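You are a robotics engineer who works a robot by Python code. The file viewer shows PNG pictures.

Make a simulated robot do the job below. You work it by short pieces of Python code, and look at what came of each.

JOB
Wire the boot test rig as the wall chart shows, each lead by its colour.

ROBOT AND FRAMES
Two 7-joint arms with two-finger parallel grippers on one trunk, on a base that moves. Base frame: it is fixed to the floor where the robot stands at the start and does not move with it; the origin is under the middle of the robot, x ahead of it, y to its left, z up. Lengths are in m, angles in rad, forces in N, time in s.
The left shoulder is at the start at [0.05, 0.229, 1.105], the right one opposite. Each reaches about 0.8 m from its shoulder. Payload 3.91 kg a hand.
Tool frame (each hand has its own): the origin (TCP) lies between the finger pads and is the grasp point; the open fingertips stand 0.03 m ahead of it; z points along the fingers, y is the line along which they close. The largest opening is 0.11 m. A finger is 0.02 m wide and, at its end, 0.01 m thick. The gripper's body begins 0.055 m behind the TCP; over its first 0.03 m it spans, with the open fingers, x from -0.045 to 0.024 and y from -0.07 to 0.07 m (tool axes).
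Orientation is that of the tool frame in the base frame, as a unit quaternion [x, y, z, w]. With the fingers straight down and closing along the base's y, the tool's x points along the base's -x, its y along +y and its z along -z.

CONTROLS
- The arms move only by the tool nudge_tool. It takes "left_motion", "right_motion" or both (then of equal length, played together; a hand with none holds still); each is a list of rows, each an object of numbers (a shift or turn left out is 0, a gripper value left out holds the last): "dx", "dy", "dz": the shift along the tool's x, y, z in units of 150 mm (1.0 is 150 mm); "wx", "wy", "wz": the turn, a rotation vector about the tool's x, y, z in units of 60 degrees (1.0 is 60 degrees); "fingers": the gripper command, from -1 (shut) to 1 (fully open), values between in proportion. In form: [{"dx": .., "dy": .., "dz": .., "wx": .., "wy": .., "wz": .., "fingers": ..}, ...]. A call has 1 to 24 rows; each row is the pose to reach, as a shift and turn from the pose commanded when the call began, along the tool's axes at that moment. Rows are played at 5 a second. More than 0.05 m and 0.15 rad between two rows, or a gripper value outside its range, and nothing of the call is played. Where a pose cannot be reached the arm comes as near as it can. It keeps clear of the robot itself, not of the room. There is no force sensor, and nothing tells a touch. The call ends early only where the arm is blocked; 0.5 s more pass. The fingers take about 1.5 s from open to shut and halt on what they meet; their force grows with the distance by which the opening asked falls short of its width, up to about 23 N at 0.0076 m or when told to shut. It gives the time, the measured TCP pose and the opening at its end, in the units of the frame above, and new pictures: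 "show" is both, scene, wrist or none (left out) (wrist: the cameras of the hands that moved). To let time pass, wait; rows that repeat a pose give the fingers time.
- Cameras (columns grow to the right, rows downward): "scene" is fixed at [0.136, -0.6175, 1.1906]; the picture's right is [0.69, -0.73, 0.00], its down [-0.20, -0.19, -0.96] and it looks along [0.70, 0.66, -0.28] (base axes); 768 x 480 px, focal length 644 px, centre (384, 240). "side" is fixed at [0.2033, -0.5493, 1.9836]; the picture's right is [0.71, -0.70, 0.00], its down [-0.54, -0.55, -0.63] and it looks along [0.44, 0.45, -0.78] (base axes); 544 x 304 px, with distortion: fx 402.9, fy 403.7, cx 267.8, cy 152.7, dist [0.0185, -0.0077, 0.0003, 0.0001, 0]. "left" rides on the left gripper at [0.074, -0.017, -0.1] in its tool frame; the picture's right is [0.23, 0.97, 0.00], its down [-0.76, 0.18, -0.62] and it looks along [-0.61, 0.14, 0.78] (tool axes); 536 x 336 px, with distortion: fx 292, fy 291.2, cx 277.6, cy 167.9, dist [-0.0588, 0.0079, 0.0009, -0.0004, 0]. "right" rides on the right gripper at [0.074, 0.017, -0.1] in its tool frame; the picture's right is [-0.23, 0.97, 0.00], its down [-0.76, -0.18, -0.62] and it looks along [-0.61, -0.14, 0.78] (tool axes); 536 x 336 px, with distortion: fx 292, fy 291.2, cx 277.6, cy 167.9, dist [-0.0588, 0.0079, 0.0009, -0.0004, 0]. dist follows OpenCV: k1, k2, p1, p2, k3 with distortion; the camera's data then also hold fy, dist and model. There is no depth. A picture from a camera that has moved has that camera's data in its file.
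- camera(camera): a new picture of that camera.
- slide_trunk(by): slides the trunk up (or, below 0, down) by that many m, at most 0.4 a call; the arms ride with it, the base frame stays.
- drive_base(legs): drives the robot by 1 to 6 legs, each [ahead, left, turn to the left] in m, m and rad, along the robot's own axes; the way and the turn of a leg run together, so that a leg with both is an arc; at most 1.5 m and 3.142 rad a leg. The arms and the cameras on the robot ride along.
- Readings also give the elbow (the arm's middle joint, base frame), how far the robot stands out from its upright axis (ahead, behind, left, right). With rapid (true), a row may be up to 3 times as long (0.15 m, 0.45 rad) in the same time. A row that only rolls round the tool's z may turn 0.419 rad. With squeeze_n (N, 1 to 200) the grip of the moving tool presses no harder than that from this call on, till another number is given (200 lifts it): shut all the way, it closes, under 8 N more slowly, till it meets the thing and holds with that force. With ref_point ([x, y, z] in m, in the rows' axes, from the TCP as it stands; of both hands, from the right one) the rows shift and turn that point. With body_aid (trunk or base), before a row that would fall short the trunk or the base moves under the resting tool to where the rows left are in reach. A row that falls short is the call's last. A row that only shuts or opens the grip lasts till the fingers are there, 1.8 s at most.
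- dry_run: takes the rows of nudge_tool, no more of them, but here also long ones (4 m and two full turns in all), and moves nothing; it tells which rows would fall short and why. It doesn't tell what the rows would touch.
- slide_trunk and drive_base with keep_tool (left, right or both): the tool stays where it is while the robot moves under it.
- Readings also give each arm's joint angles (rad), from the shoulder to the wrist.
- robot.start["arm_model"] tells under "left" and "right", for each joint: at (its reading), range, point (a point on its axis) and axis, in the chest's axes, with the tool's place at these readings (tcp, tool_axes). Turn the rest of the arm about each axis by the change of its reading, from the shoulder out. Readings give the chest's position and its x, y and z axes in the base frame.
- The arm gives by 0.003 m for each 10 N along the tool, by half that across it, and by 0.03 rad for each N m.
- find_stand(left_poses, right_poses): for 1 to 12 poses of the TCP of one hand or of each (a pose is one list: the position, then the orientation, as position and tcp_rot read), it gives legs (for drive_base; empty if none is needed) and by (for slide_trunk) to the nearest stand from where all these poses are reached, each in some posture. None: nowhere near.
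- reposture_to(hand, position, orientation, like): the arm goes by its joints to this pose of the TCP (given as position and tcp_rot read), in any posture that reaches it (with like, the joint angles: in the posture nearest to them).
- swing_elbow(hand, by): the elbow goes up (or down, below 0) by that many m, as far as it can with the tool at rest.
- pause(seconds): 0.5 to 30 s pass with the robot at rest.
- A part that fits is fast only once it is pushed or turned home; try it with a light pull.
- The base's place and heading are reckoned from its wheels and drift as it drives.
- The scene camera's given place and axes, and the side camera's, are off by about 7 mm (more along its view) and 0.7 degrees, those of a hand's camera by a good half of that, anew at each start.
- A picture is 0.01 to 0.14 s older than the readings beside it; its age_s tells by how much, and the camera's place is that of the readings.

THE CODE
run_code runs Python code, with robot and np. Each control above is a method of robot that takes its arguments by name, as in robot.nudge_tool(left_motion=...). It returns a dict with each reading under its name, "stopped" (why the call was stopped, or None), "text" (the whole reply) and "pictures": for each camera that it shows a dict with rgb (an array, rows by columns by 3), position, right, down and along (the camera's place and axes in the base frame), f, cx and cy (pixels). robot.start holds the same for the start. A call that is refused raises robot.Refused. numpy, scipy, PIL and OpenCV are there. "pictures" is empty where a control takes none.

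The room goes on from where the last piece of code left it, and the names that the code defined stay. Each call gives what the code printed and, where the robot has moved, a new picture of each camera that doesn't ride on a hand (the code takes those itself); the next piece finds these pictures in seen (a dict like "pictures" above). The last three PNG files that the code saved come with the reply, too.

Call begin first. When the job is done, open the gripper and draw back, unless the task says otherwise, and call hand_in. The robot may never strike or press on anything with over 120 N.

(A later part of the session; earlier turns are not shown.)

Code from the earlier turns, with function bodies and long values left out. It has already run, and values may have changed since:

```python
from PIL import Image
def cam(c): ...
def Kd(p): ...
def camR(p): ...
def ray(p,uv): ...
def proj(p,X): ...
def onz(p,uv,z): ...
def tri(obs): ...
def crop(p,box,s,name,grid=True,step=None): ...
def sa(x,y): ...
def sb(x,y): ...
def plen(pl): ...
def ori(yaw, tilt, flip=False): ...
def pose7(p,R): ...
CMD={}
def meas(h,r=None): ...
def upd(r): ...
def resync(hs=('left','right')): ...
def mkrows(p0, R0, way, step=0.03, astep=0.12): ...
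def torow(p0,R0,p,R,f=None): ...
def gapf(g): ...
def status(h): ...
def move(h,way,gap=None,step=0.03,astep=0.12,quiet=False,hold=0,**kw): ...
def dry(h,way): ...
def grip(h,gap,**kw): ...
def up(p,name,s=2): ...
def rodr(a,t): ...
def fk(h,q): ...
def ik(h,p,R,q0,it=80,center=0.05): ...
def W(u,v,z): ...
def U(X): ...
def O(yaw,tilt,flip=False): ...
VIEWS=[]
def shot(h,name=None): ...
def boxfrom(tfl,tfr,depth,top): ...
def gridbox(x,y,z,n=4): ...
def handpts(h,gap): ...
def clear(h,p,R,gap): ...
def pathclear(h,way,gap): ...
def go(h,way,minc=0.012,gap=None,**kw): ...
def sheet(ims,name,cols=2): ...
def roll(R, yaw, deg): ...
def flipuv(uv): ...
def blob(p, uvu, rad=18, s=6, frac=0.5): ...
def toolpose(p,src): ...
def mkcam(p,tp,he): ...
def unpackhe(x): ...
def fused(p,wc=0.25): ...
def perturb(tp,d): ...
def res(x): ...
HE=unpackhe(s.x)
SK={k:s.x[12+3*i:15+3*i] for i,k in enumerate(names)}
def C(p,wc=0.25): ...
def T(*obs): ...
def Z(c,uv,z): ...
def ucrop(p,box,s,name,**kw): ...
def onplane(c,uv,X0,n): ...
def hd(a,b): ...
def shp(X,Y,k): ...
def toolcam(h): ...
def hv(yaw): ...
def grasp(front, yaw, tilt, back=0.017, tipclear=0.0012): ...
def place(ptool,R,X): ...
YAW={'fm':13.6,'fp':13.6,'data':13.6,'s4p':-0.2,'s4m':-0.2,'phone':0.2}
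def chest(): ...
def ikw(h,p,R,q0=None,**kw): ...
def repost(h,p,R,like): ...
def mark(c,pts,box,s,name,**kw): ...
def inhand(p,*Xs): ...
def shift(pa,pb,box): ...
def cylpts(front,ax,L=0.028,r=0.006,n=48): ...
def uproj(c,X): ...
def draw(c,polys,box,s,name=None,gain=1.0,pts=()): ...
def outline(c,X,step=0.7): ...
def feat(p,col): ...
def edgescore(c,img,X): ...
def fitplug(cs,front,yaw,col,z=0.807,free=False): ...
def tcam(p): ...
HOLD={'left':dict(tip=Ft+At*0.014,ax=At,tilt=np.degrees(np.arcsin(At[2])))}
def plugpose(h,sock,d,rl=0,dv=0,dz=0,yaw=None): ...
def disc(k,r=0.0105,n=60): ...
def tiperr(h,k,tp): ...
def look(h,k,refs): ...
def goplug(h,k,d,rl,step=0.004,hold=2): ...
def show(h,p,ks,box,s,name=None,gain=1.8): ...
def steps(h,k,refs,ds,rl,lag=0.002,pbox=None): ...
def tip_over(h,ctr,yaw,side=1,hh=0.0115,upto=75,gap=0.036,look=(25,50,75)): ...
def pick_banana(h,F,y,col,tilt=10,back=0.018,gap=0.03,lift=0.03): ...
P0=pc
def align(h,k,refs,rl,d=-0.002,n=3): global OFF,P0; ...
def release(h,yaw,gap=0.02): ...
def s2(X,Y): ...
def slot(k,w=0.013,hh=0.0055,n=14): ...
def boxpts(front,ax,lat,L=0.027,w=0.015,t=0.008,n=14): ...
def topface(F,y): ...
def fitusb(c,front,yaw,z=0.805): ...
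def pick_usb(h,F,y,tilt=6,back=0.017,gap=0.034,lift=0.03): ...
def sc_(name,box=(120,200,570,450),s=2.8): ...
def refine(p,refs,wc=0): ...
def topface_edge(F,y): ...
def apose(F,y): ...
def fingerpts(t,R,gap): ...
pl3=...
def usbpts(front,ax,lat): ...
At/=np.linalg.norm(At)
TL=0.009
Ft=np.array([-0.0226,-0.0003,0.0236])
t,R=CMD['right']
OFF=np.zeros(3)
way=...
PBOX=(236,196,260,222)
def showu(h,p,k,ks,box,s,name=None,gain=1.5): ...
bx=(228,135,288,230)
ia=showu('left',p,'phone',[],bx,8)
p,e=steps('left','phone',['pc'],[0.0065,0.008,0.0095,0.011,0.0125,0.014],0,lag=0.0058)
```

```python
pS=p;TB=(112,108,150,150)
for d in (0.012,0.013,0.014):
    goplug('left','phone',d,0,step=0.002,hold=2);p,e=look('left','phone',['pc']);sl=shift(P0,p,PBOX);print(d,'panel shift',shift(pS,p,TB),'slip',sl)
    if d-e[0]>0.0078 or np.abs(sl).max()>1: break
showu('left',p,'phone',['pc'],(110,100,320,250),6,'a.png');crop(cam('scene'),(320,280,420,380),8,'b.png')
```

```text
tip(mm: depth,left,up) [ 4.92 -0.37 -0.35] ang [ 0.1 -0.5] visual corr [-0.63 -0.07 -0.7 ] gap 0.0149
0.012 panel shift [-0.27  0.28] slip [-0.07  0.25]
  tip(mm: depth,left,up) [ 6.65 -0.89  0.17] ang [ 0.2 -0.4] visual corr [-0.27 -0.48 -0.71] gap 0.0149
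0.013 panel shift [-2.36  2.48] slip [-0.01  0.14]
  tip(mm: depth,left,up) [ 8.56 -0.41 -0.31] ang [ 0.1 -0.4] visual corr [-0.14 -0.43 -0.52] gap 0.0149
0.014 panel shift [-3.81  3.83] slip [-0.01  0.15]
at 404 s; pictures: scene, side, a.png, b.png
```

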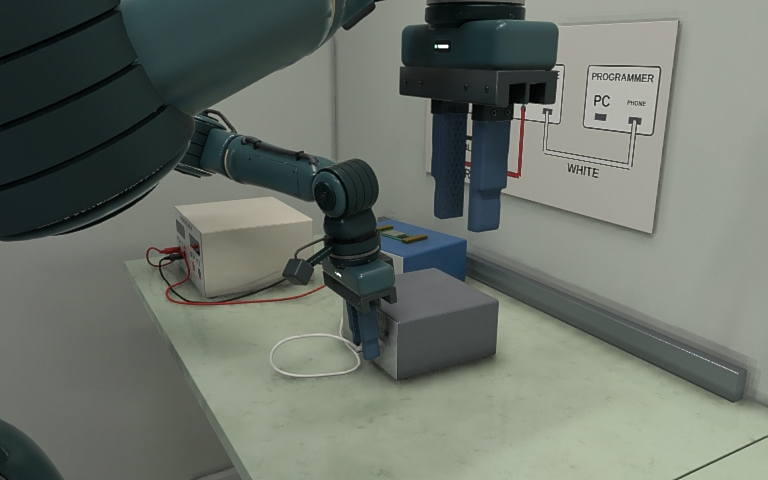

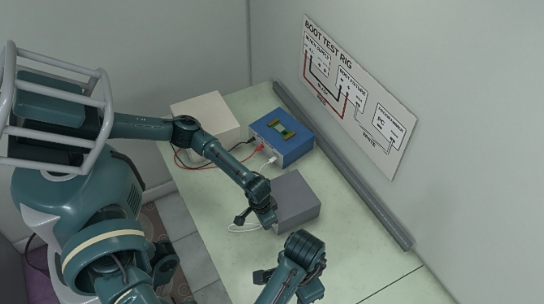

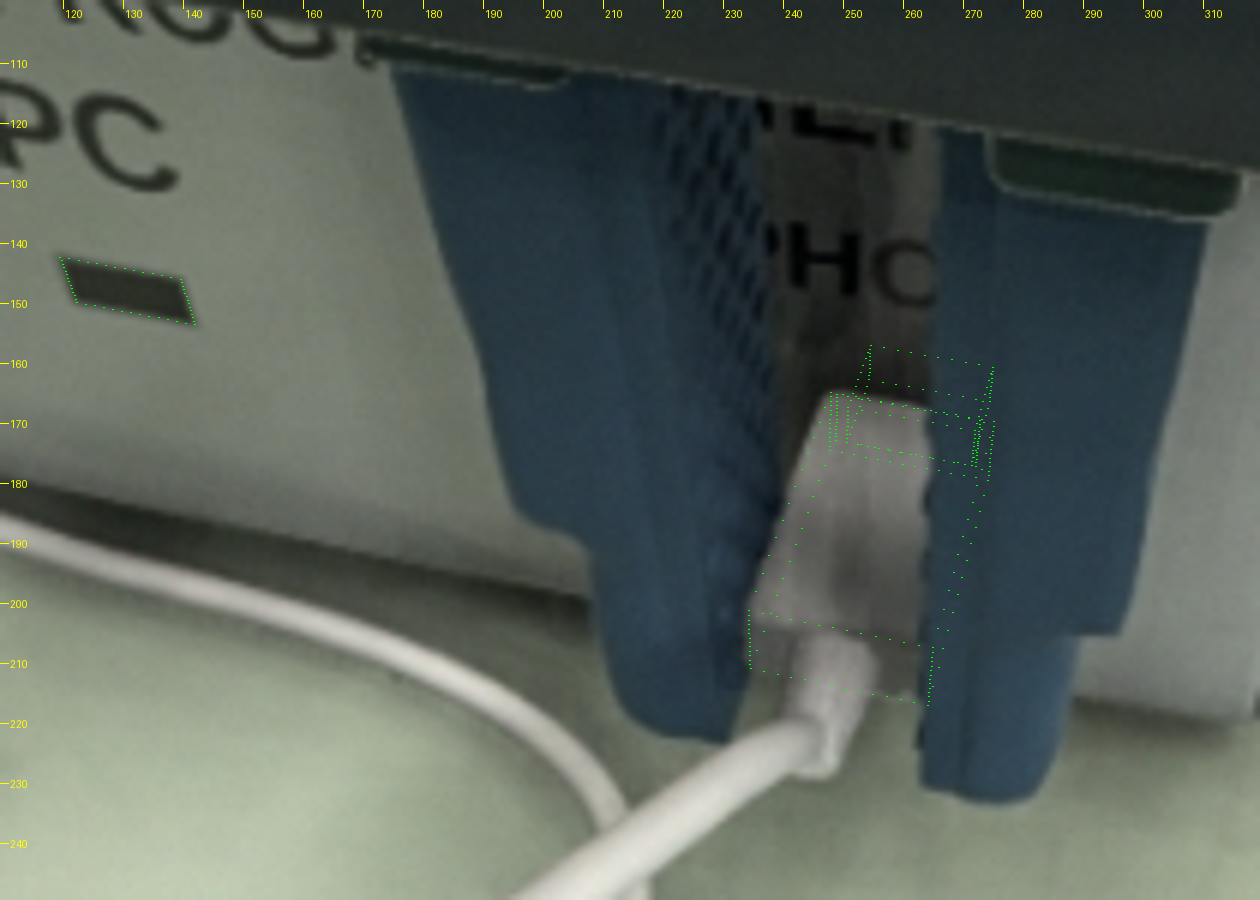

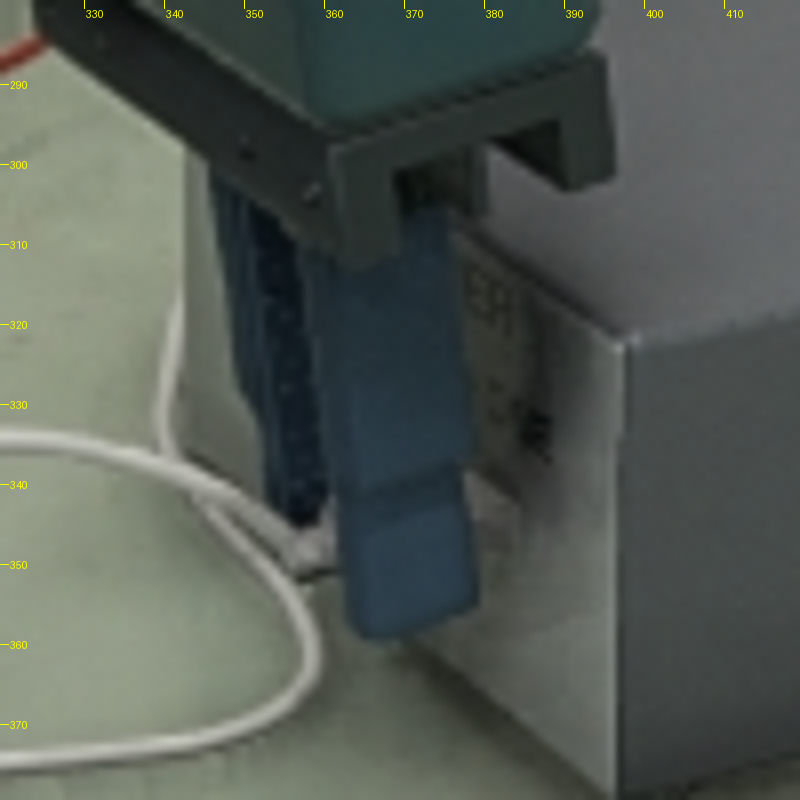

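```python
pS=p
for d in (0.0152,0.011,0.008,0.0055,0.0088):
    goplug('left','phone',d,0,step=0.002,hold=1);p,e=look('left','phone',['pc']);print(d,'panel shift',shift(pS,p,TB),'slip',shift(P0,p,PBOX))
release('left',0,gap=0.024)
go('left',[(W(0.63,0.15,0.98),O(0,0)),(W(0.665,0.14,0.945),O(-75,0))],gap=0.07,minc=0.005,hold=1)
v1=shot('left','a.png')
```

```text
tip(mm: depth,left,up) [ 8.83 -0.43 -0.33] ang [ 0.1 -0.6] visual corr [-0.01 -0.5  -0.46] gap 0.0149
0.0152 panel shift [-0.28  0.31] slip [-0.08  0.4 ]
  tip(mm: depth,left,up) [ 9.07 -0.29 -0.39] ang [ 0.1 -0. ] visual corr [ 0.05 -0.06  0.  ] gap 0.0149
0.011 panel shift [-0.24  0.11] slip [-0.03  0.2 ]
  tip(mm: depth,left,up) [ 8.88 -0.39 -0.27] ang [0.1 0.3] visual corr [-0.11 -0.35 -0.43] gap 0.0149
0.008 panel shift [-0.1 -0.2] slip [0.09 0.09]
  tip(mm: depth,left,up) [ 8.38 -0.4  -0.2 ] ang [0.1 0.6] visual corr [ 0.44 -0.82 -0.29] gap 0.0149
0.0055 panel shift [ 0.42 -0.68] slip [0.  0.1]
  tip(mm: depth,left,up) [ 8.19 -0.56  0.13] ang [0.1 0.3] visual corr [ 0.29 -0.56 -0.21] gap 0.0149
0.0088 panel shift [ 0.42 -0.43] slip [-0.03  0.26]
left t=408.4 p [ 0.6631 -0.0827  0.8621] err mm [-0.3 -0.1  1.7] deg [-0.18 -0.24  0.08] gap 0.0242 q [1.182, -0.124, -1.506, 1.148, 1.038, -1.475, 1.286] elb [0.6199, 0.2257, 1.0762] chestz 1.1901
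left t=410.2 p [ 0.6469 -0.0771  0.9209] err mm [0.8 0.2 1. ] deg [-0.19 -0.36  0.08] gap 0.0242 q [1.262, -0.089, -1.457, 1.309, 1.098, -1.595, 1.37] elb [0.6325, 0.2331, 1.0989] chestz 1.1902
left t=413.7 p [ 0.6767 -0.0606  0.945 ] err mm [-0.2 -0.1  0. ] deg [0.08 0.08 0.06] gap 0.0694 q [1.365, -0.058, -1.464, 1.182, 1.335, -1.602, -0.084] elb [0.6447, 0.2355, 1.1341] chestz 1.1919
at 414 s; pictures: scene, side, a.png
```

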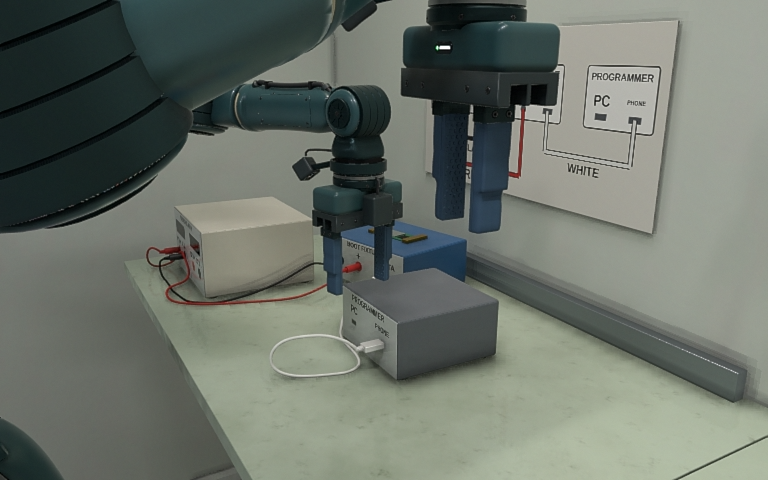

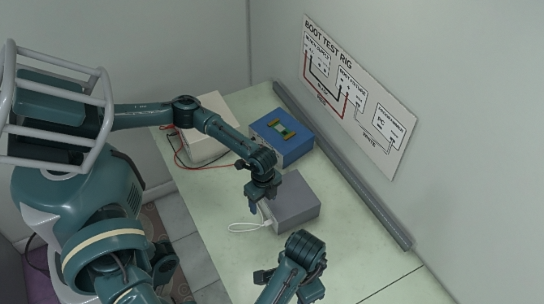

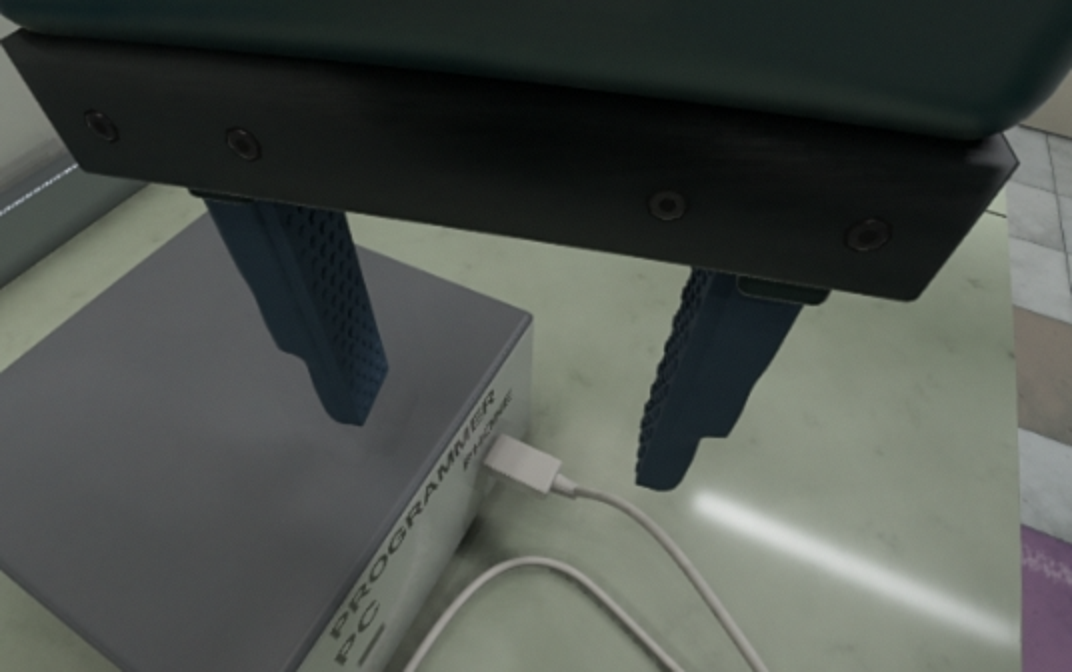

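```python
def grazing(k,yaw,dv,z,gap=0.07,front=0.006,tilt=0):
    # put the camera 'front' before the panel, dv to the side of socket k
    R=O(yaw,tilt);cpos=SK[k]-hv(YAW[k])*front+hv(YAW[k]+90)*dv
    t=cpos-R@HE['left'][0];t[2]=z;return t,R
def around(p,k,w=36,s=9,gain=1.4,ov=None):
    c=C(p,0);uv=flipuv(proj(c,SK[k]-hv(YAW[k])*0.01)).round().astype(int)
    return draw(c,[],(uv[0]-w,uv[1]-26,uv[0]+w,uv[1]+26),s,gain=gain)
ims=[]
if go('left',[grazing('phone',-85,0.085,0.93)],minc=0.008,hold=1): v=shot('left');ims.append(around(v,'phone'))
go('left',[(W(0.68,0.25,0.98),O(-80,0))],quiet=True)
if go('left',[grazing('data',-72,0.085,0.935)],minc=0.008,hold=1): v=shot('left');ims.append(around(v,'data'))
if go('left',[grazing('fp',-72,0.105,0.955)],minc=0.008,hold=1): v=shot('left');ims+= [around(v,'fp'),around(v,'fm')]
sheet(ims,'a.png')
```

```text
left t=414.5 p [ 0.7126 -0.0837  0.9314] err mm [0.1 1.8 1.4] deg [-0.09 -0.07  0.39] gap 0.0694 q [1.368, -0.185, -1.47, 0.86, 1.33, -1.543, -0.44] elb [0.6223, 0.2023, 1.1329] chestz 1.192
left t=417.8 p [0.9052 0.1007 0.9373] err mm [0.  2.5 2.3] deg [-0.24 -0.25 -0.11] gap 0.0694 q [1.422, 0.052, -1.386, 0.429, 1.347, -1.506, -0.89] elb [0.6569, 0.2718, 1.1515] chestz 1.1918
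left t=419.3 p [0.9112 0.1953 0.9582] err mm [-0.   2.1  3.2] deg [-0.08 -0.24 -0.11] gap 0.0694 q [1.414, 0.405, -1.375, 0.841, 1.372, -1.569, -0.836] elb [0.6725, 0.3778, 1.1539] chestz 1.1939
at 419 s; pictures: scene, side, a.png
```

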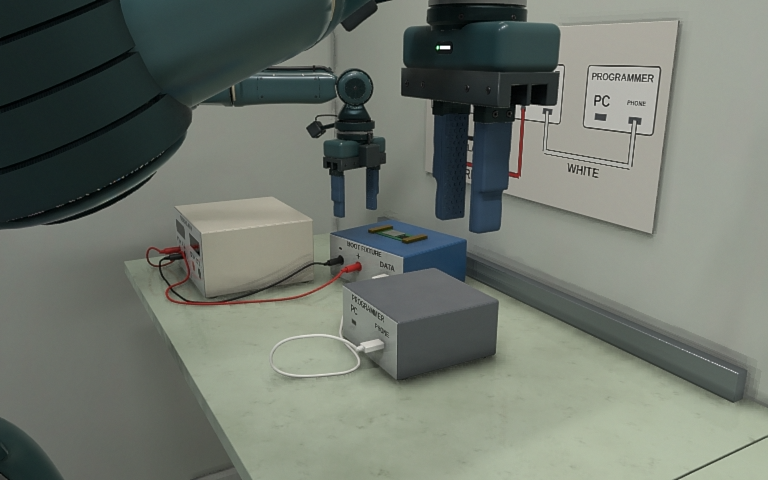

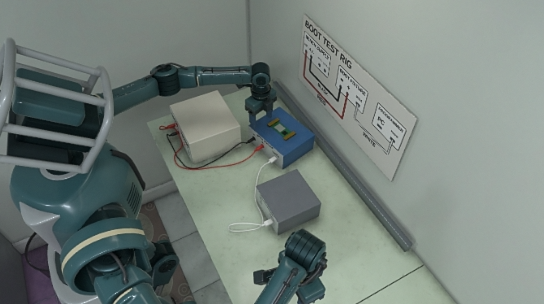

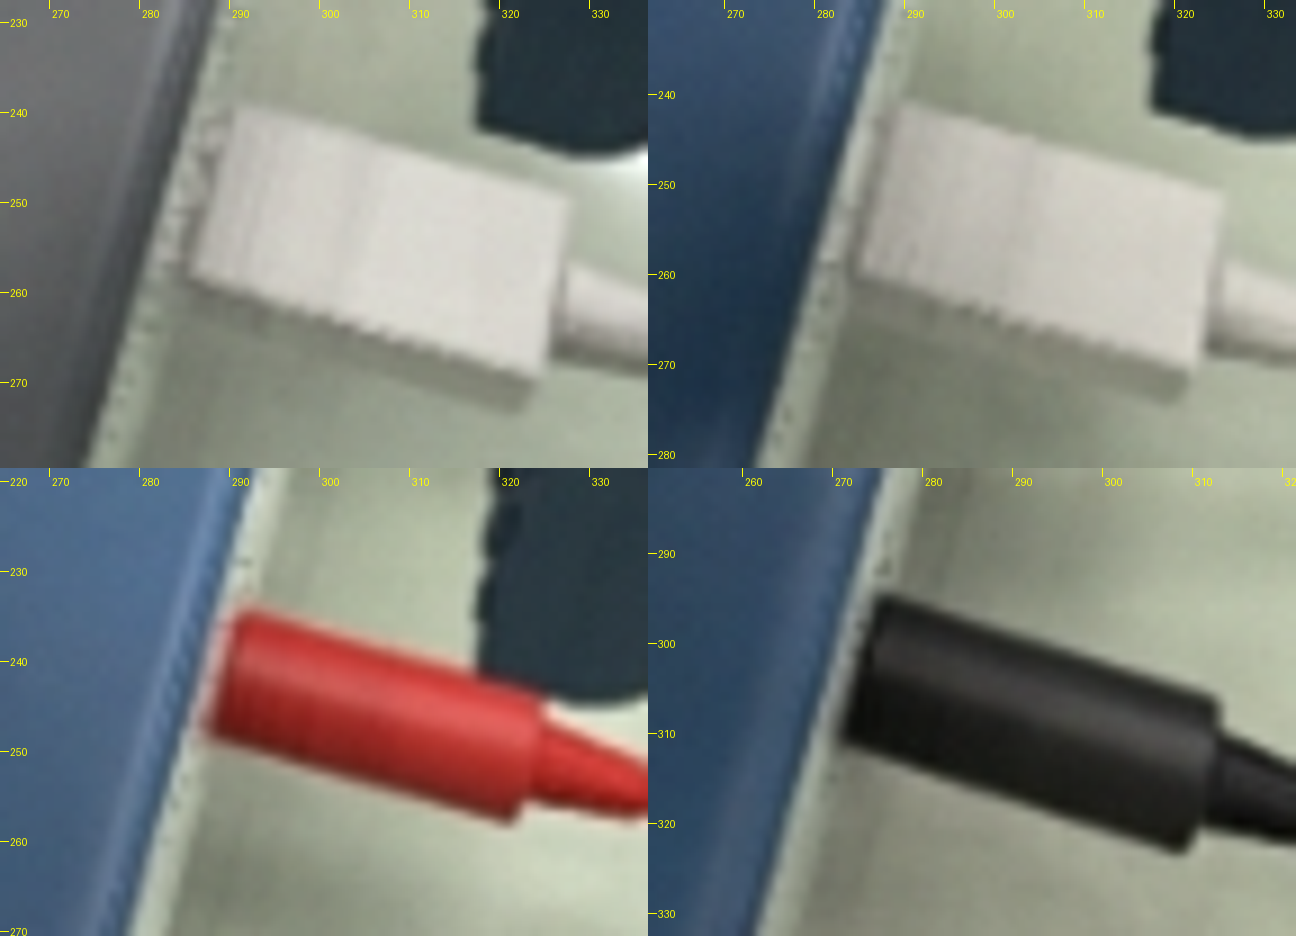

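```python
def gapfit(v,k):
    c=C(v,0);F,y,sc=fitusb(c,SK[k]-hv(YAW[k])*0.0005,YAW[k],z=SK[k][2]);print(k,'front face before the panel by mm %.2f'%((SK[k]-F)@hv(YAW[k])*1000),'yaw',y,sc)
    uv=flipuv(proj(c,SK[k]-hv(YAW[k])*0.01)).round().astype(int)
    top=SK[k]+np.outer(np.linspace(-0.03,0.03,40),hv(YAW[k]+90));top[:,2]=0.884
    return draw(c,[slot(k,0.0135,0.006),top,usbpts(F,hv(y),hv(y+90))[0]],(uv[0]-30,uv[1]-22,uv[0]+30,uv[1]+22),11,gain=1.3)
sheet([gapfit(VIEWS[-3],'phone'),gapfit(VIEWS[-2],'data')],'a.png')
```

```text
phone front face before the panel by mm 0.39 yaw 0.7260400988356932 28.175447463989258
data front face before the panel by mm -1.99 yaw 13.364436249819441 24.770601272583008
at 419 s; pictures: a.png
```

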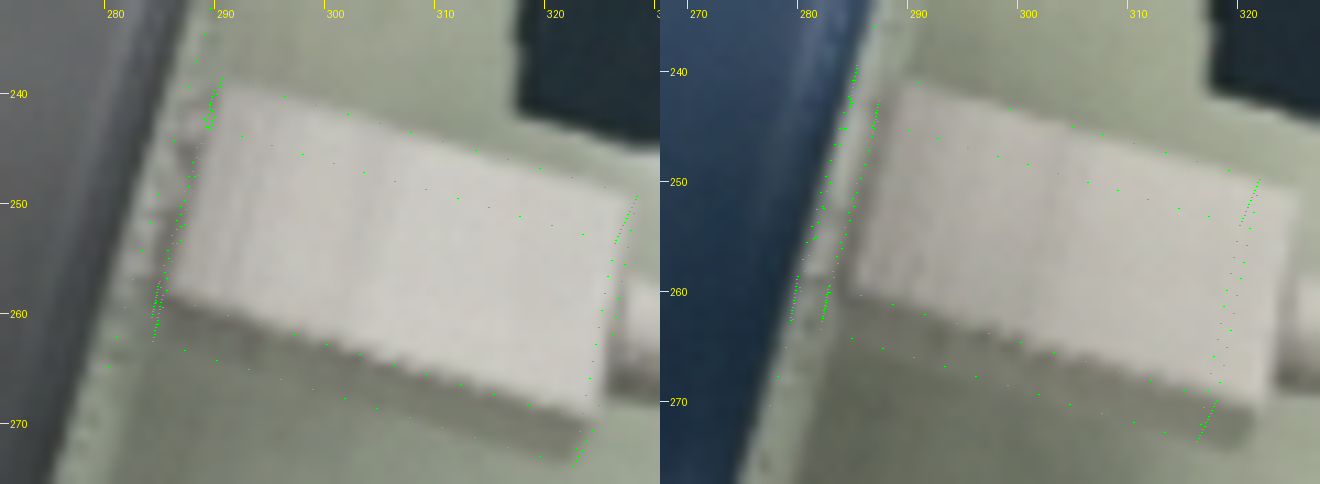

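```python
At=np.array([-np.cos(np.radians(7)),0,np.sin(np.radians(7))]);Ft=np.array([-0.018,-0.0002,0.0245]);HOLD['left']=dict(tip=Ft+TL*At,ax=At,tilt=7.0)
def repress(k,TB,via):
    global OFF
    OFF=np.zeros(3)
    if not go('left',via+[plugpose('left',k,0.008,0,0,0.06),plugpose('left',k,0.008,0,0,0.022)],gap=0.03,minc=0.005,hold=1,step=0.02): return
    p=shot('left');OFF=tiperr('left',k,CMD['left'])[0]/1000-tiperr('left',k,fused(p,0))[0]/1000
    goplug('left',k,0.008,0,step=0.006);p0,e=look('left',k,[])
    PB=(240,170,260,236);ia=showu('left',p0,k,[],(215,140,305,250),6)
    if abs(e[1])>0.0007: OFF[1]-=e[1];goplug('left',k,0.008,0);p0,e=look('left',k,[])
    grip('left',0.0);upd(robot.pause(seconds=0.5));p0=shot('left')
    for d in (0.010,0.012,0.0135,0.011,0.009):
        goplug('left',k,d,0,step=0.002,hold=1);p=shot('left');sl=shift(p0,p,(238,190,260,228));print(k,d,'panel shift',shift(p0,p,TB),'slip',sl)
    release('left',YAW[k],gap=0.026)
    return ia
ia=repress('data',(118,128,156,174),[(W(0.78,0.38,0.97),O(-20,3))])
Image.fromarray(ia).save('a.png')
```

```text
left t=422.7 p [0.8633 0.0913 0.8868] err mm [0.9 1.5 2.5] deg [0.09 0.   0.08] gap 0.0306 q [1.265, 0.244, -1.372, 0.956, 1.159, -1.428, 0.941] elb [0.6605, 0.3294, 1.1019] chestz 1.1906
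  tip(mm: depth,left,up) [ 8.56  0.12 -1.14] ang [ 0. -0.] visual corr [0. 0. 0.] gap 0.0306
left t=425.2 p [0.8629 0.089  0.8612] err mm [ 1.8 -0.1  1.8] deg [ 0.21 -0.   -0.03] gap 0.0151 q [1.225, 0.229, -1.377, 0.92, 1.136, -1.382, 0.929] elb [0.6523, 0.3254, 1.0905] chestz 1.1906
data 0.01 panel shift [-0.11  0.08] slip [ 0.01 -0.  ]
data 0.012 panel shift [-0.14  0.21] slip [-0.01 -0.02]
data 0.0135 panel shift [-0.2   0.33] slip [-0.01  0.06]
data 0.011 panel shift [-0.1  0.2] slip [-0.01  0.04]
data 0.009 panel shift [-0.13  0.1 ] slip [-0.03  0.06]
left t=429.0 p [0.8628 0.0896 0.8621] err mm [0.7 0.5 2.7] deg [-0.03 -0.34 -0.04] gap 0.0259 q [1.223, 0.229, -1.374, 0.92, 1.133, -1.379, 0.93] elb [0.6579, 0.325, 1.0891] chestz 1.191
left t=430.7 p [0.8442 0.0895 0.9199] err mm [-0.6 -0.6  1. ] deg [-0.25 -0.22 -0.17] gap 0.0259 q [1.276, 0.305, -1.34, 1.126, 1.15, -1.503, 1.028] elb [0.6653, 0.35, 1.1129] chestz 1.1981
at 431 s; pictures: scene, side, a.png
```

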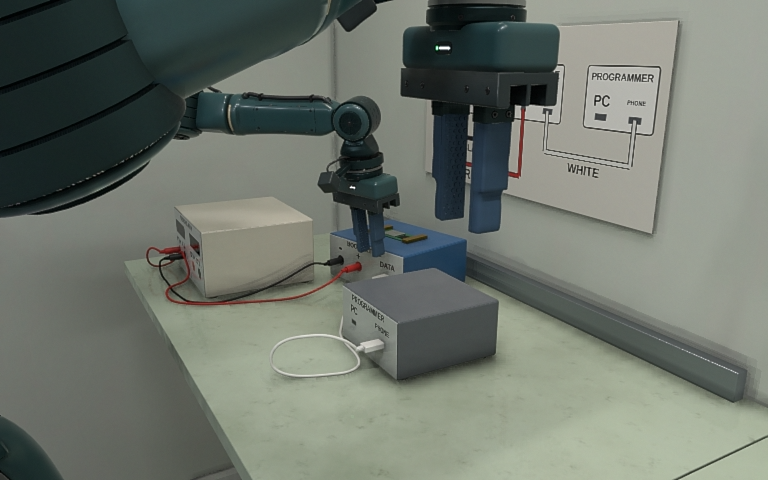

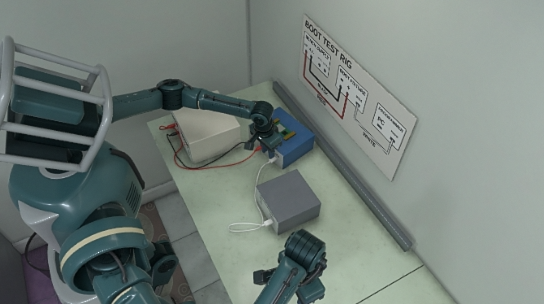

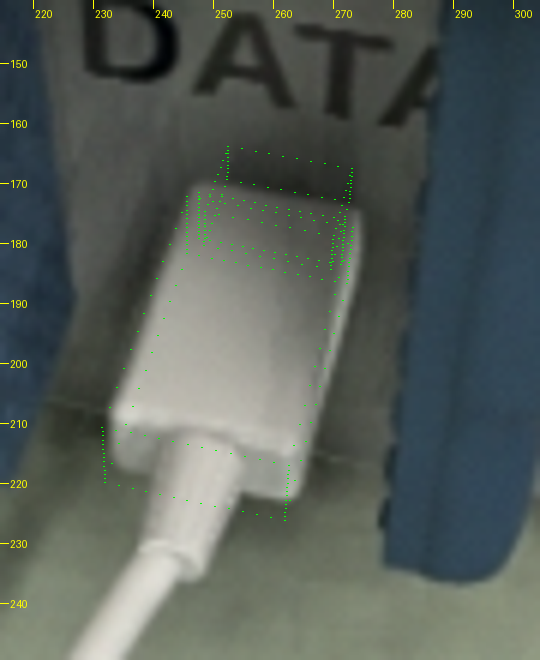

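```python
ia=repress('phone',(108,122,152,166),[(W(0.74,0.32,0.97),O(10,5)),(W(0.66,0.14,0.97),O(0,7))])
go('left',[(W(0.64,0.20,1.0),O(-20,0)),(W(0.58,0.55,1.02),O(-70,0))],gap=0.07,minc=0.005)
ims=[]
if go('left',[grazing('s4p',-85,0.075,0.97,front=0.012)],minc=0.008,hold=1): v=shot('left');ims+=[around(v,'s4p'),around(v,'s4m')];sheet(ims,'a.png')
```

```text
left t=435.1 p [ 0.6673 -0.0835  0.8844] err mm [-1.   0.4  0. ] deg [ 0.39 -0.36  0.11] gap 0.0301 q [1.199, -0.134, -1.473, 1.129, 1.054, -1.513, 1.262] elb [0.6195, 0.2208, 1.0895] chestz 1.1976
  tip(mm: depth,left,up) [9.71 1.18 0.05] ang [0.2 0.2] visual corr [0. 0. 0.] gap 0.0301
  tip(mm: depth,left,up) [ 9.97 -0.04  0.35] ang [0.2 0.2] visual corr [0. 0. 0.] gap 0.0301
left t=437.8 p [ 0.6699 -0.0839  0.8622] err mm [ 0.8  1.7 -0.4] deg [ 0.39 -0.36  0.11] gap 0.0151 q [1.166, -0.147, -1.489, 1.08, 1.031, -1.47, 1.239] elb [0.6129, 0.2186, 1.0796] chestz 1.1976
phone 0.01 panel shift [-0.15  0.17] slip [-0.02 -0.  ]
phone 0.012 panel shift [-0.35  0.27] slip [-0.04 -0.03]
phone 0.0135 panel shift [-0.77  0.65] slip [-0.02 -0.02]
phone 0.011 panel shift [-0.64  0.44] slip [-0.05 -0.01]
phone 0.009 panel shift [-0.64  0.34] slip [0.   0.06]
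left t=441.7 p [ 0.67   -0.0864  0.8619] err mm [-0.1 -0.6 -0.7] deg [-0.18 -0.28  0.19] gap 0.0261 q [1.164, -0.145, -1.484, 1.082, 1.026, -1.466, 1.237] elb [0.6147, 0.2168, 1.0781] chestz 1.1987
left t=443.6 p [ 0.6533 -0.0803  0.9237] err mm [-0.2  0.5  1.6] deg [-0.2  -0.38  0.32] gap 0.0261 q [1.244, -0.106, -1.438, 1.253, 1.086, -1.592, 1.328] elb [0.6282, 0.2274, 1.1035] chestz 1.1982
left t=447.4 p [0.7137 0.3584 1.0193] err mm [-1.8  2.  -0.7] deg [ 0.01 -0.49 -0.16] gap 0.0695 q [1.339, 1.278, -1.258, 2.063, 1.546, -1.679, -0.452] elb [0.552, 0.6088, 1.1774] chestz 1.1964
left t=449.1 p [0.7313 0.4778 0.9692] err mm [-1.3  0.9 -0.8] deg [ 0.13 -0.34  0.07] gap 0.0695 q [1.192, 1.527, -1.297, 1.908, 1.515, -1.471, -1.105] elb [0.4844, 0.6455, 1.1913] chestz 1.1964
at 449 s; pictures: scene, side, a.png
```

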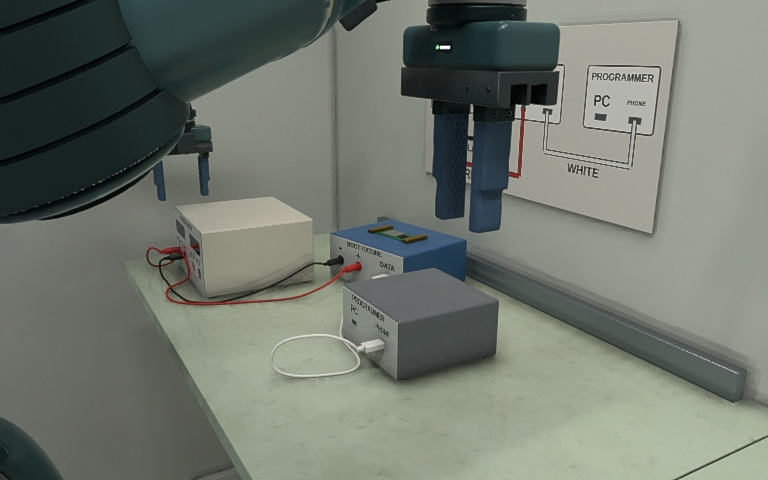

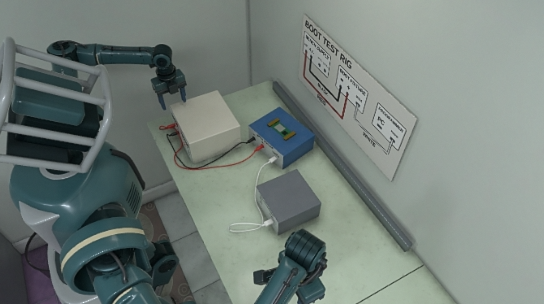

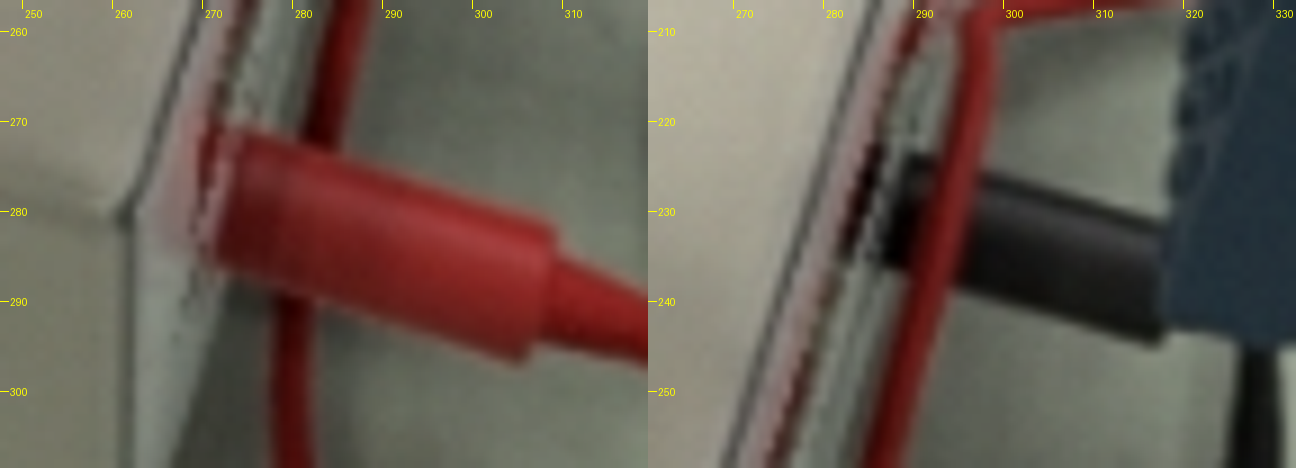

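```python
r=go('left',[(W(0.55,0.66,1.08),O(-40,0))],gap=0.11)
grip('right',0.11)
r=robot.pause(seconds=2)
print(r['text'])
```

```text
left t=450.8 p [0.7167 0.4713 1.0829] err mm [-2.2  0.9  2.9] deg [-0.26 -0.25  0.18] gap 0.1095 q [1.349, 1.529, -1.089, 1.946, 1.66, -1.81, -0.269] elb [0.4831, 0.6488, 1.1974] chestz 1.1964
right t=452.2 p [ 0.4922 -0.3632  1.1173] err mm [-4.  -2.4 -2.7] deg [0.47 0.05 0.2 ] gap 0.1097 q [1.41, 1.381, -1.03, 1.822, 1.648, -1.948, 0.447] elb [0.2132, -0.3854, 1.1941] chestz 1.1964
clock: 454.2
left_position: [0.7169, 0.4715, 1.0825]
left_tcp_rot: [0.477, 0.879, 0.0, 0.002]
left_finger_gap: 0.1095
left_joint angles: [1.349, 1.529, -1.089, 1.946, 1.66, -1.81, -0.274]
left_elbow: [0.484, 0.646, 1.199]
right_position: [0.4922, -0.3632, 1.1173]
right_tcp_rot: [0.146, 0.989, 0.004, -0.001]
right_finger_gap: 0.1097
right_joint angles: [1.41, 1.381, -1.03, 1.822, 1.648, -1.948, 0.447]
right_elbow: [0.2132, -0.3854, 1.1941]
trunk travel left (down, up): [-0.418, 0.085]
robot x, y, heading: [0.2497, 0.1583, -0.296]
stands out: [0.431, 0.295, 0.597, 0.592]
chest position: [0.2496, 0.1574, 1.1964]
chest axes: [[0.9565, -0.2918, 0.0], [0.2918, 0.9565, 0.0], [0.0, 0.0, 1.0]]
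at 454 s; pictures: scene, side
```

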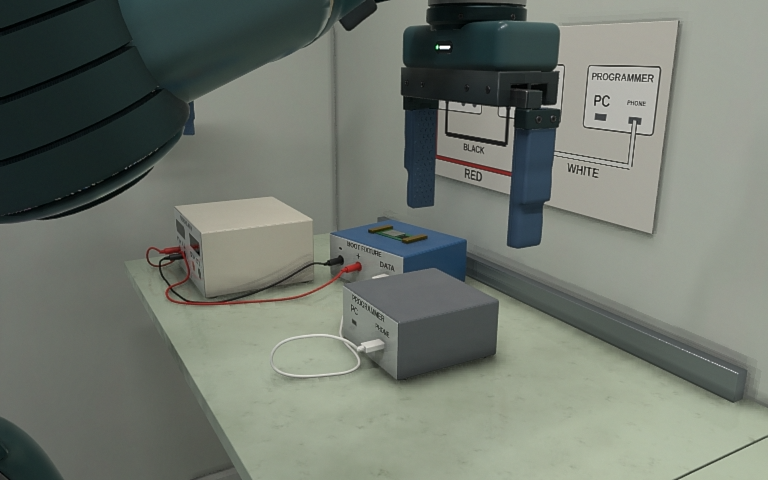

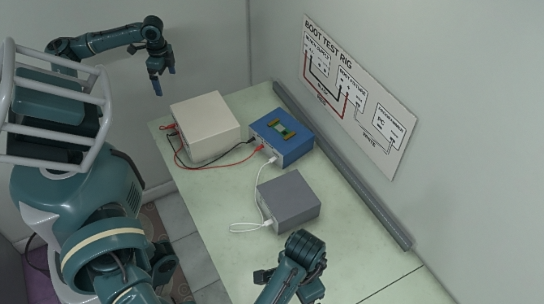

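```python
from PIL import Image
p=robot.camera(camera='scene')['pictures']['scene']['rgb']
Image.fromarray(p[180:400,120:520]).resize((1400,770),Image.LANCZOS).save('a.png')
p=robot.camera(camera='left')['pictures']['left']['rgb']
Image.fromarray(p).resize((1340,840),Image.LANCZOS).save('b.png')
p=robot.camera(camera='side')['pictures']['side']['rgb']
Image.fromarray(p[0:250,140:440]).resize((1200,1000),Image.LANCZOS).save('c.png')
```

```text
at 454 s; pictures: a.png, b.png, c.png
```

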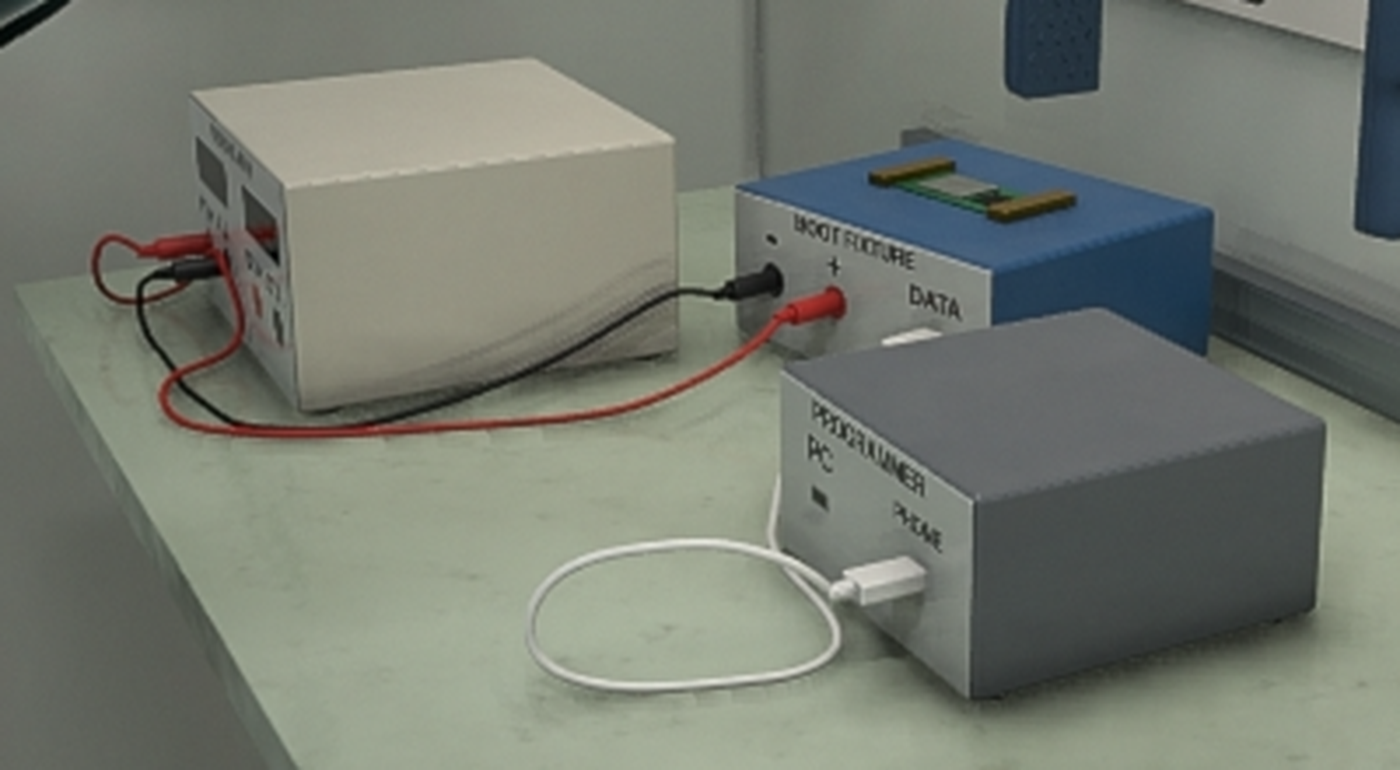

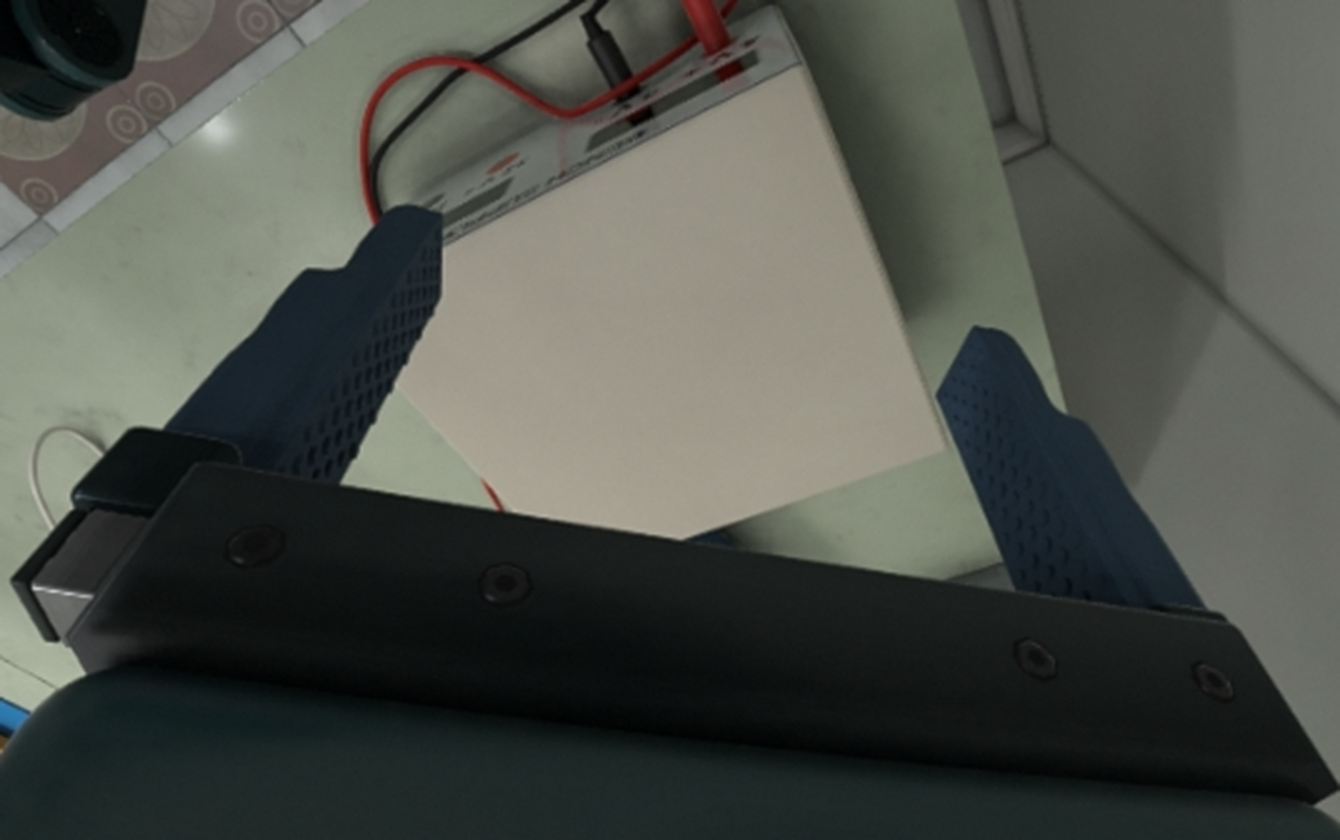

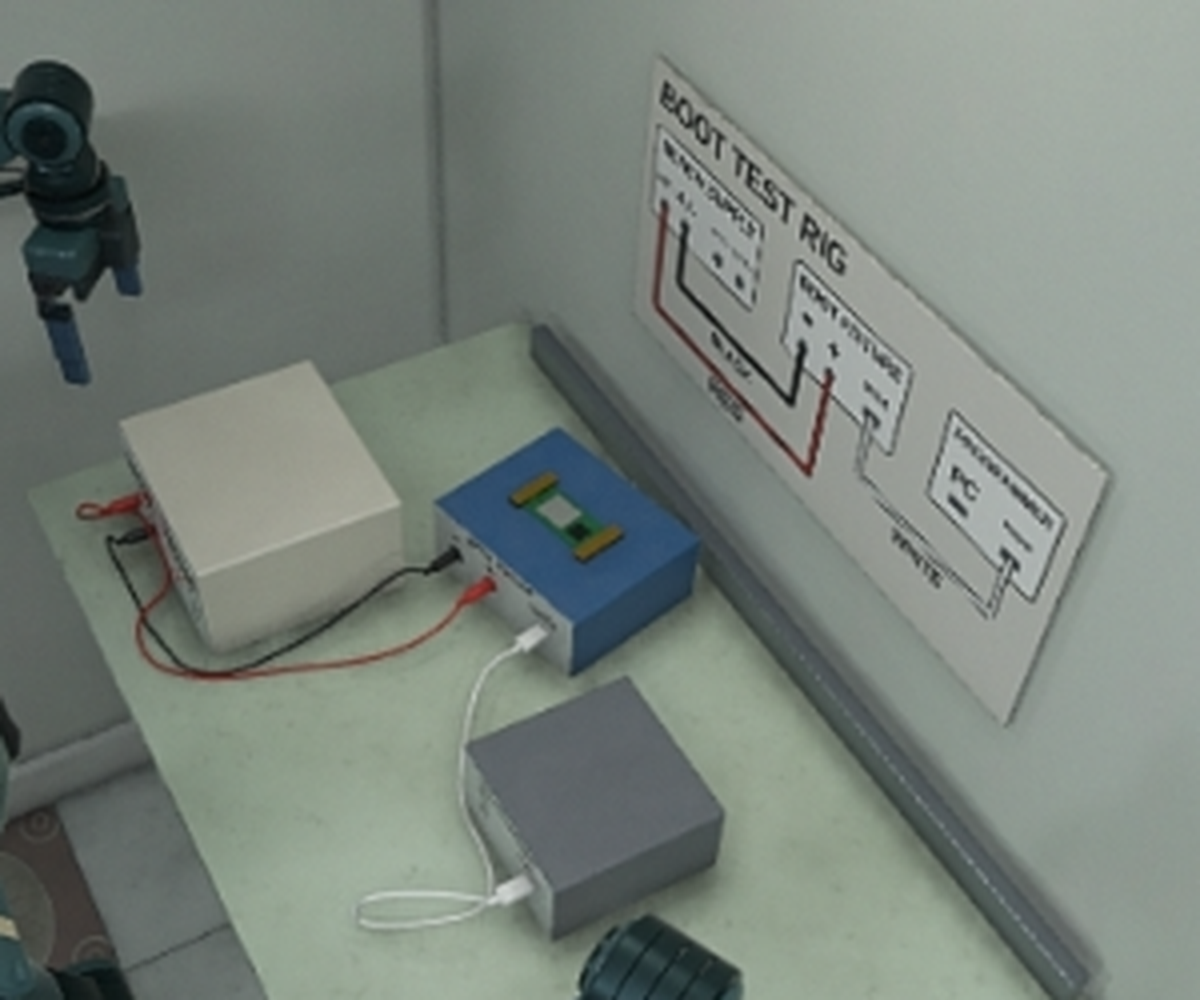

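Request:
hand_in()

```text
Handed in.
```

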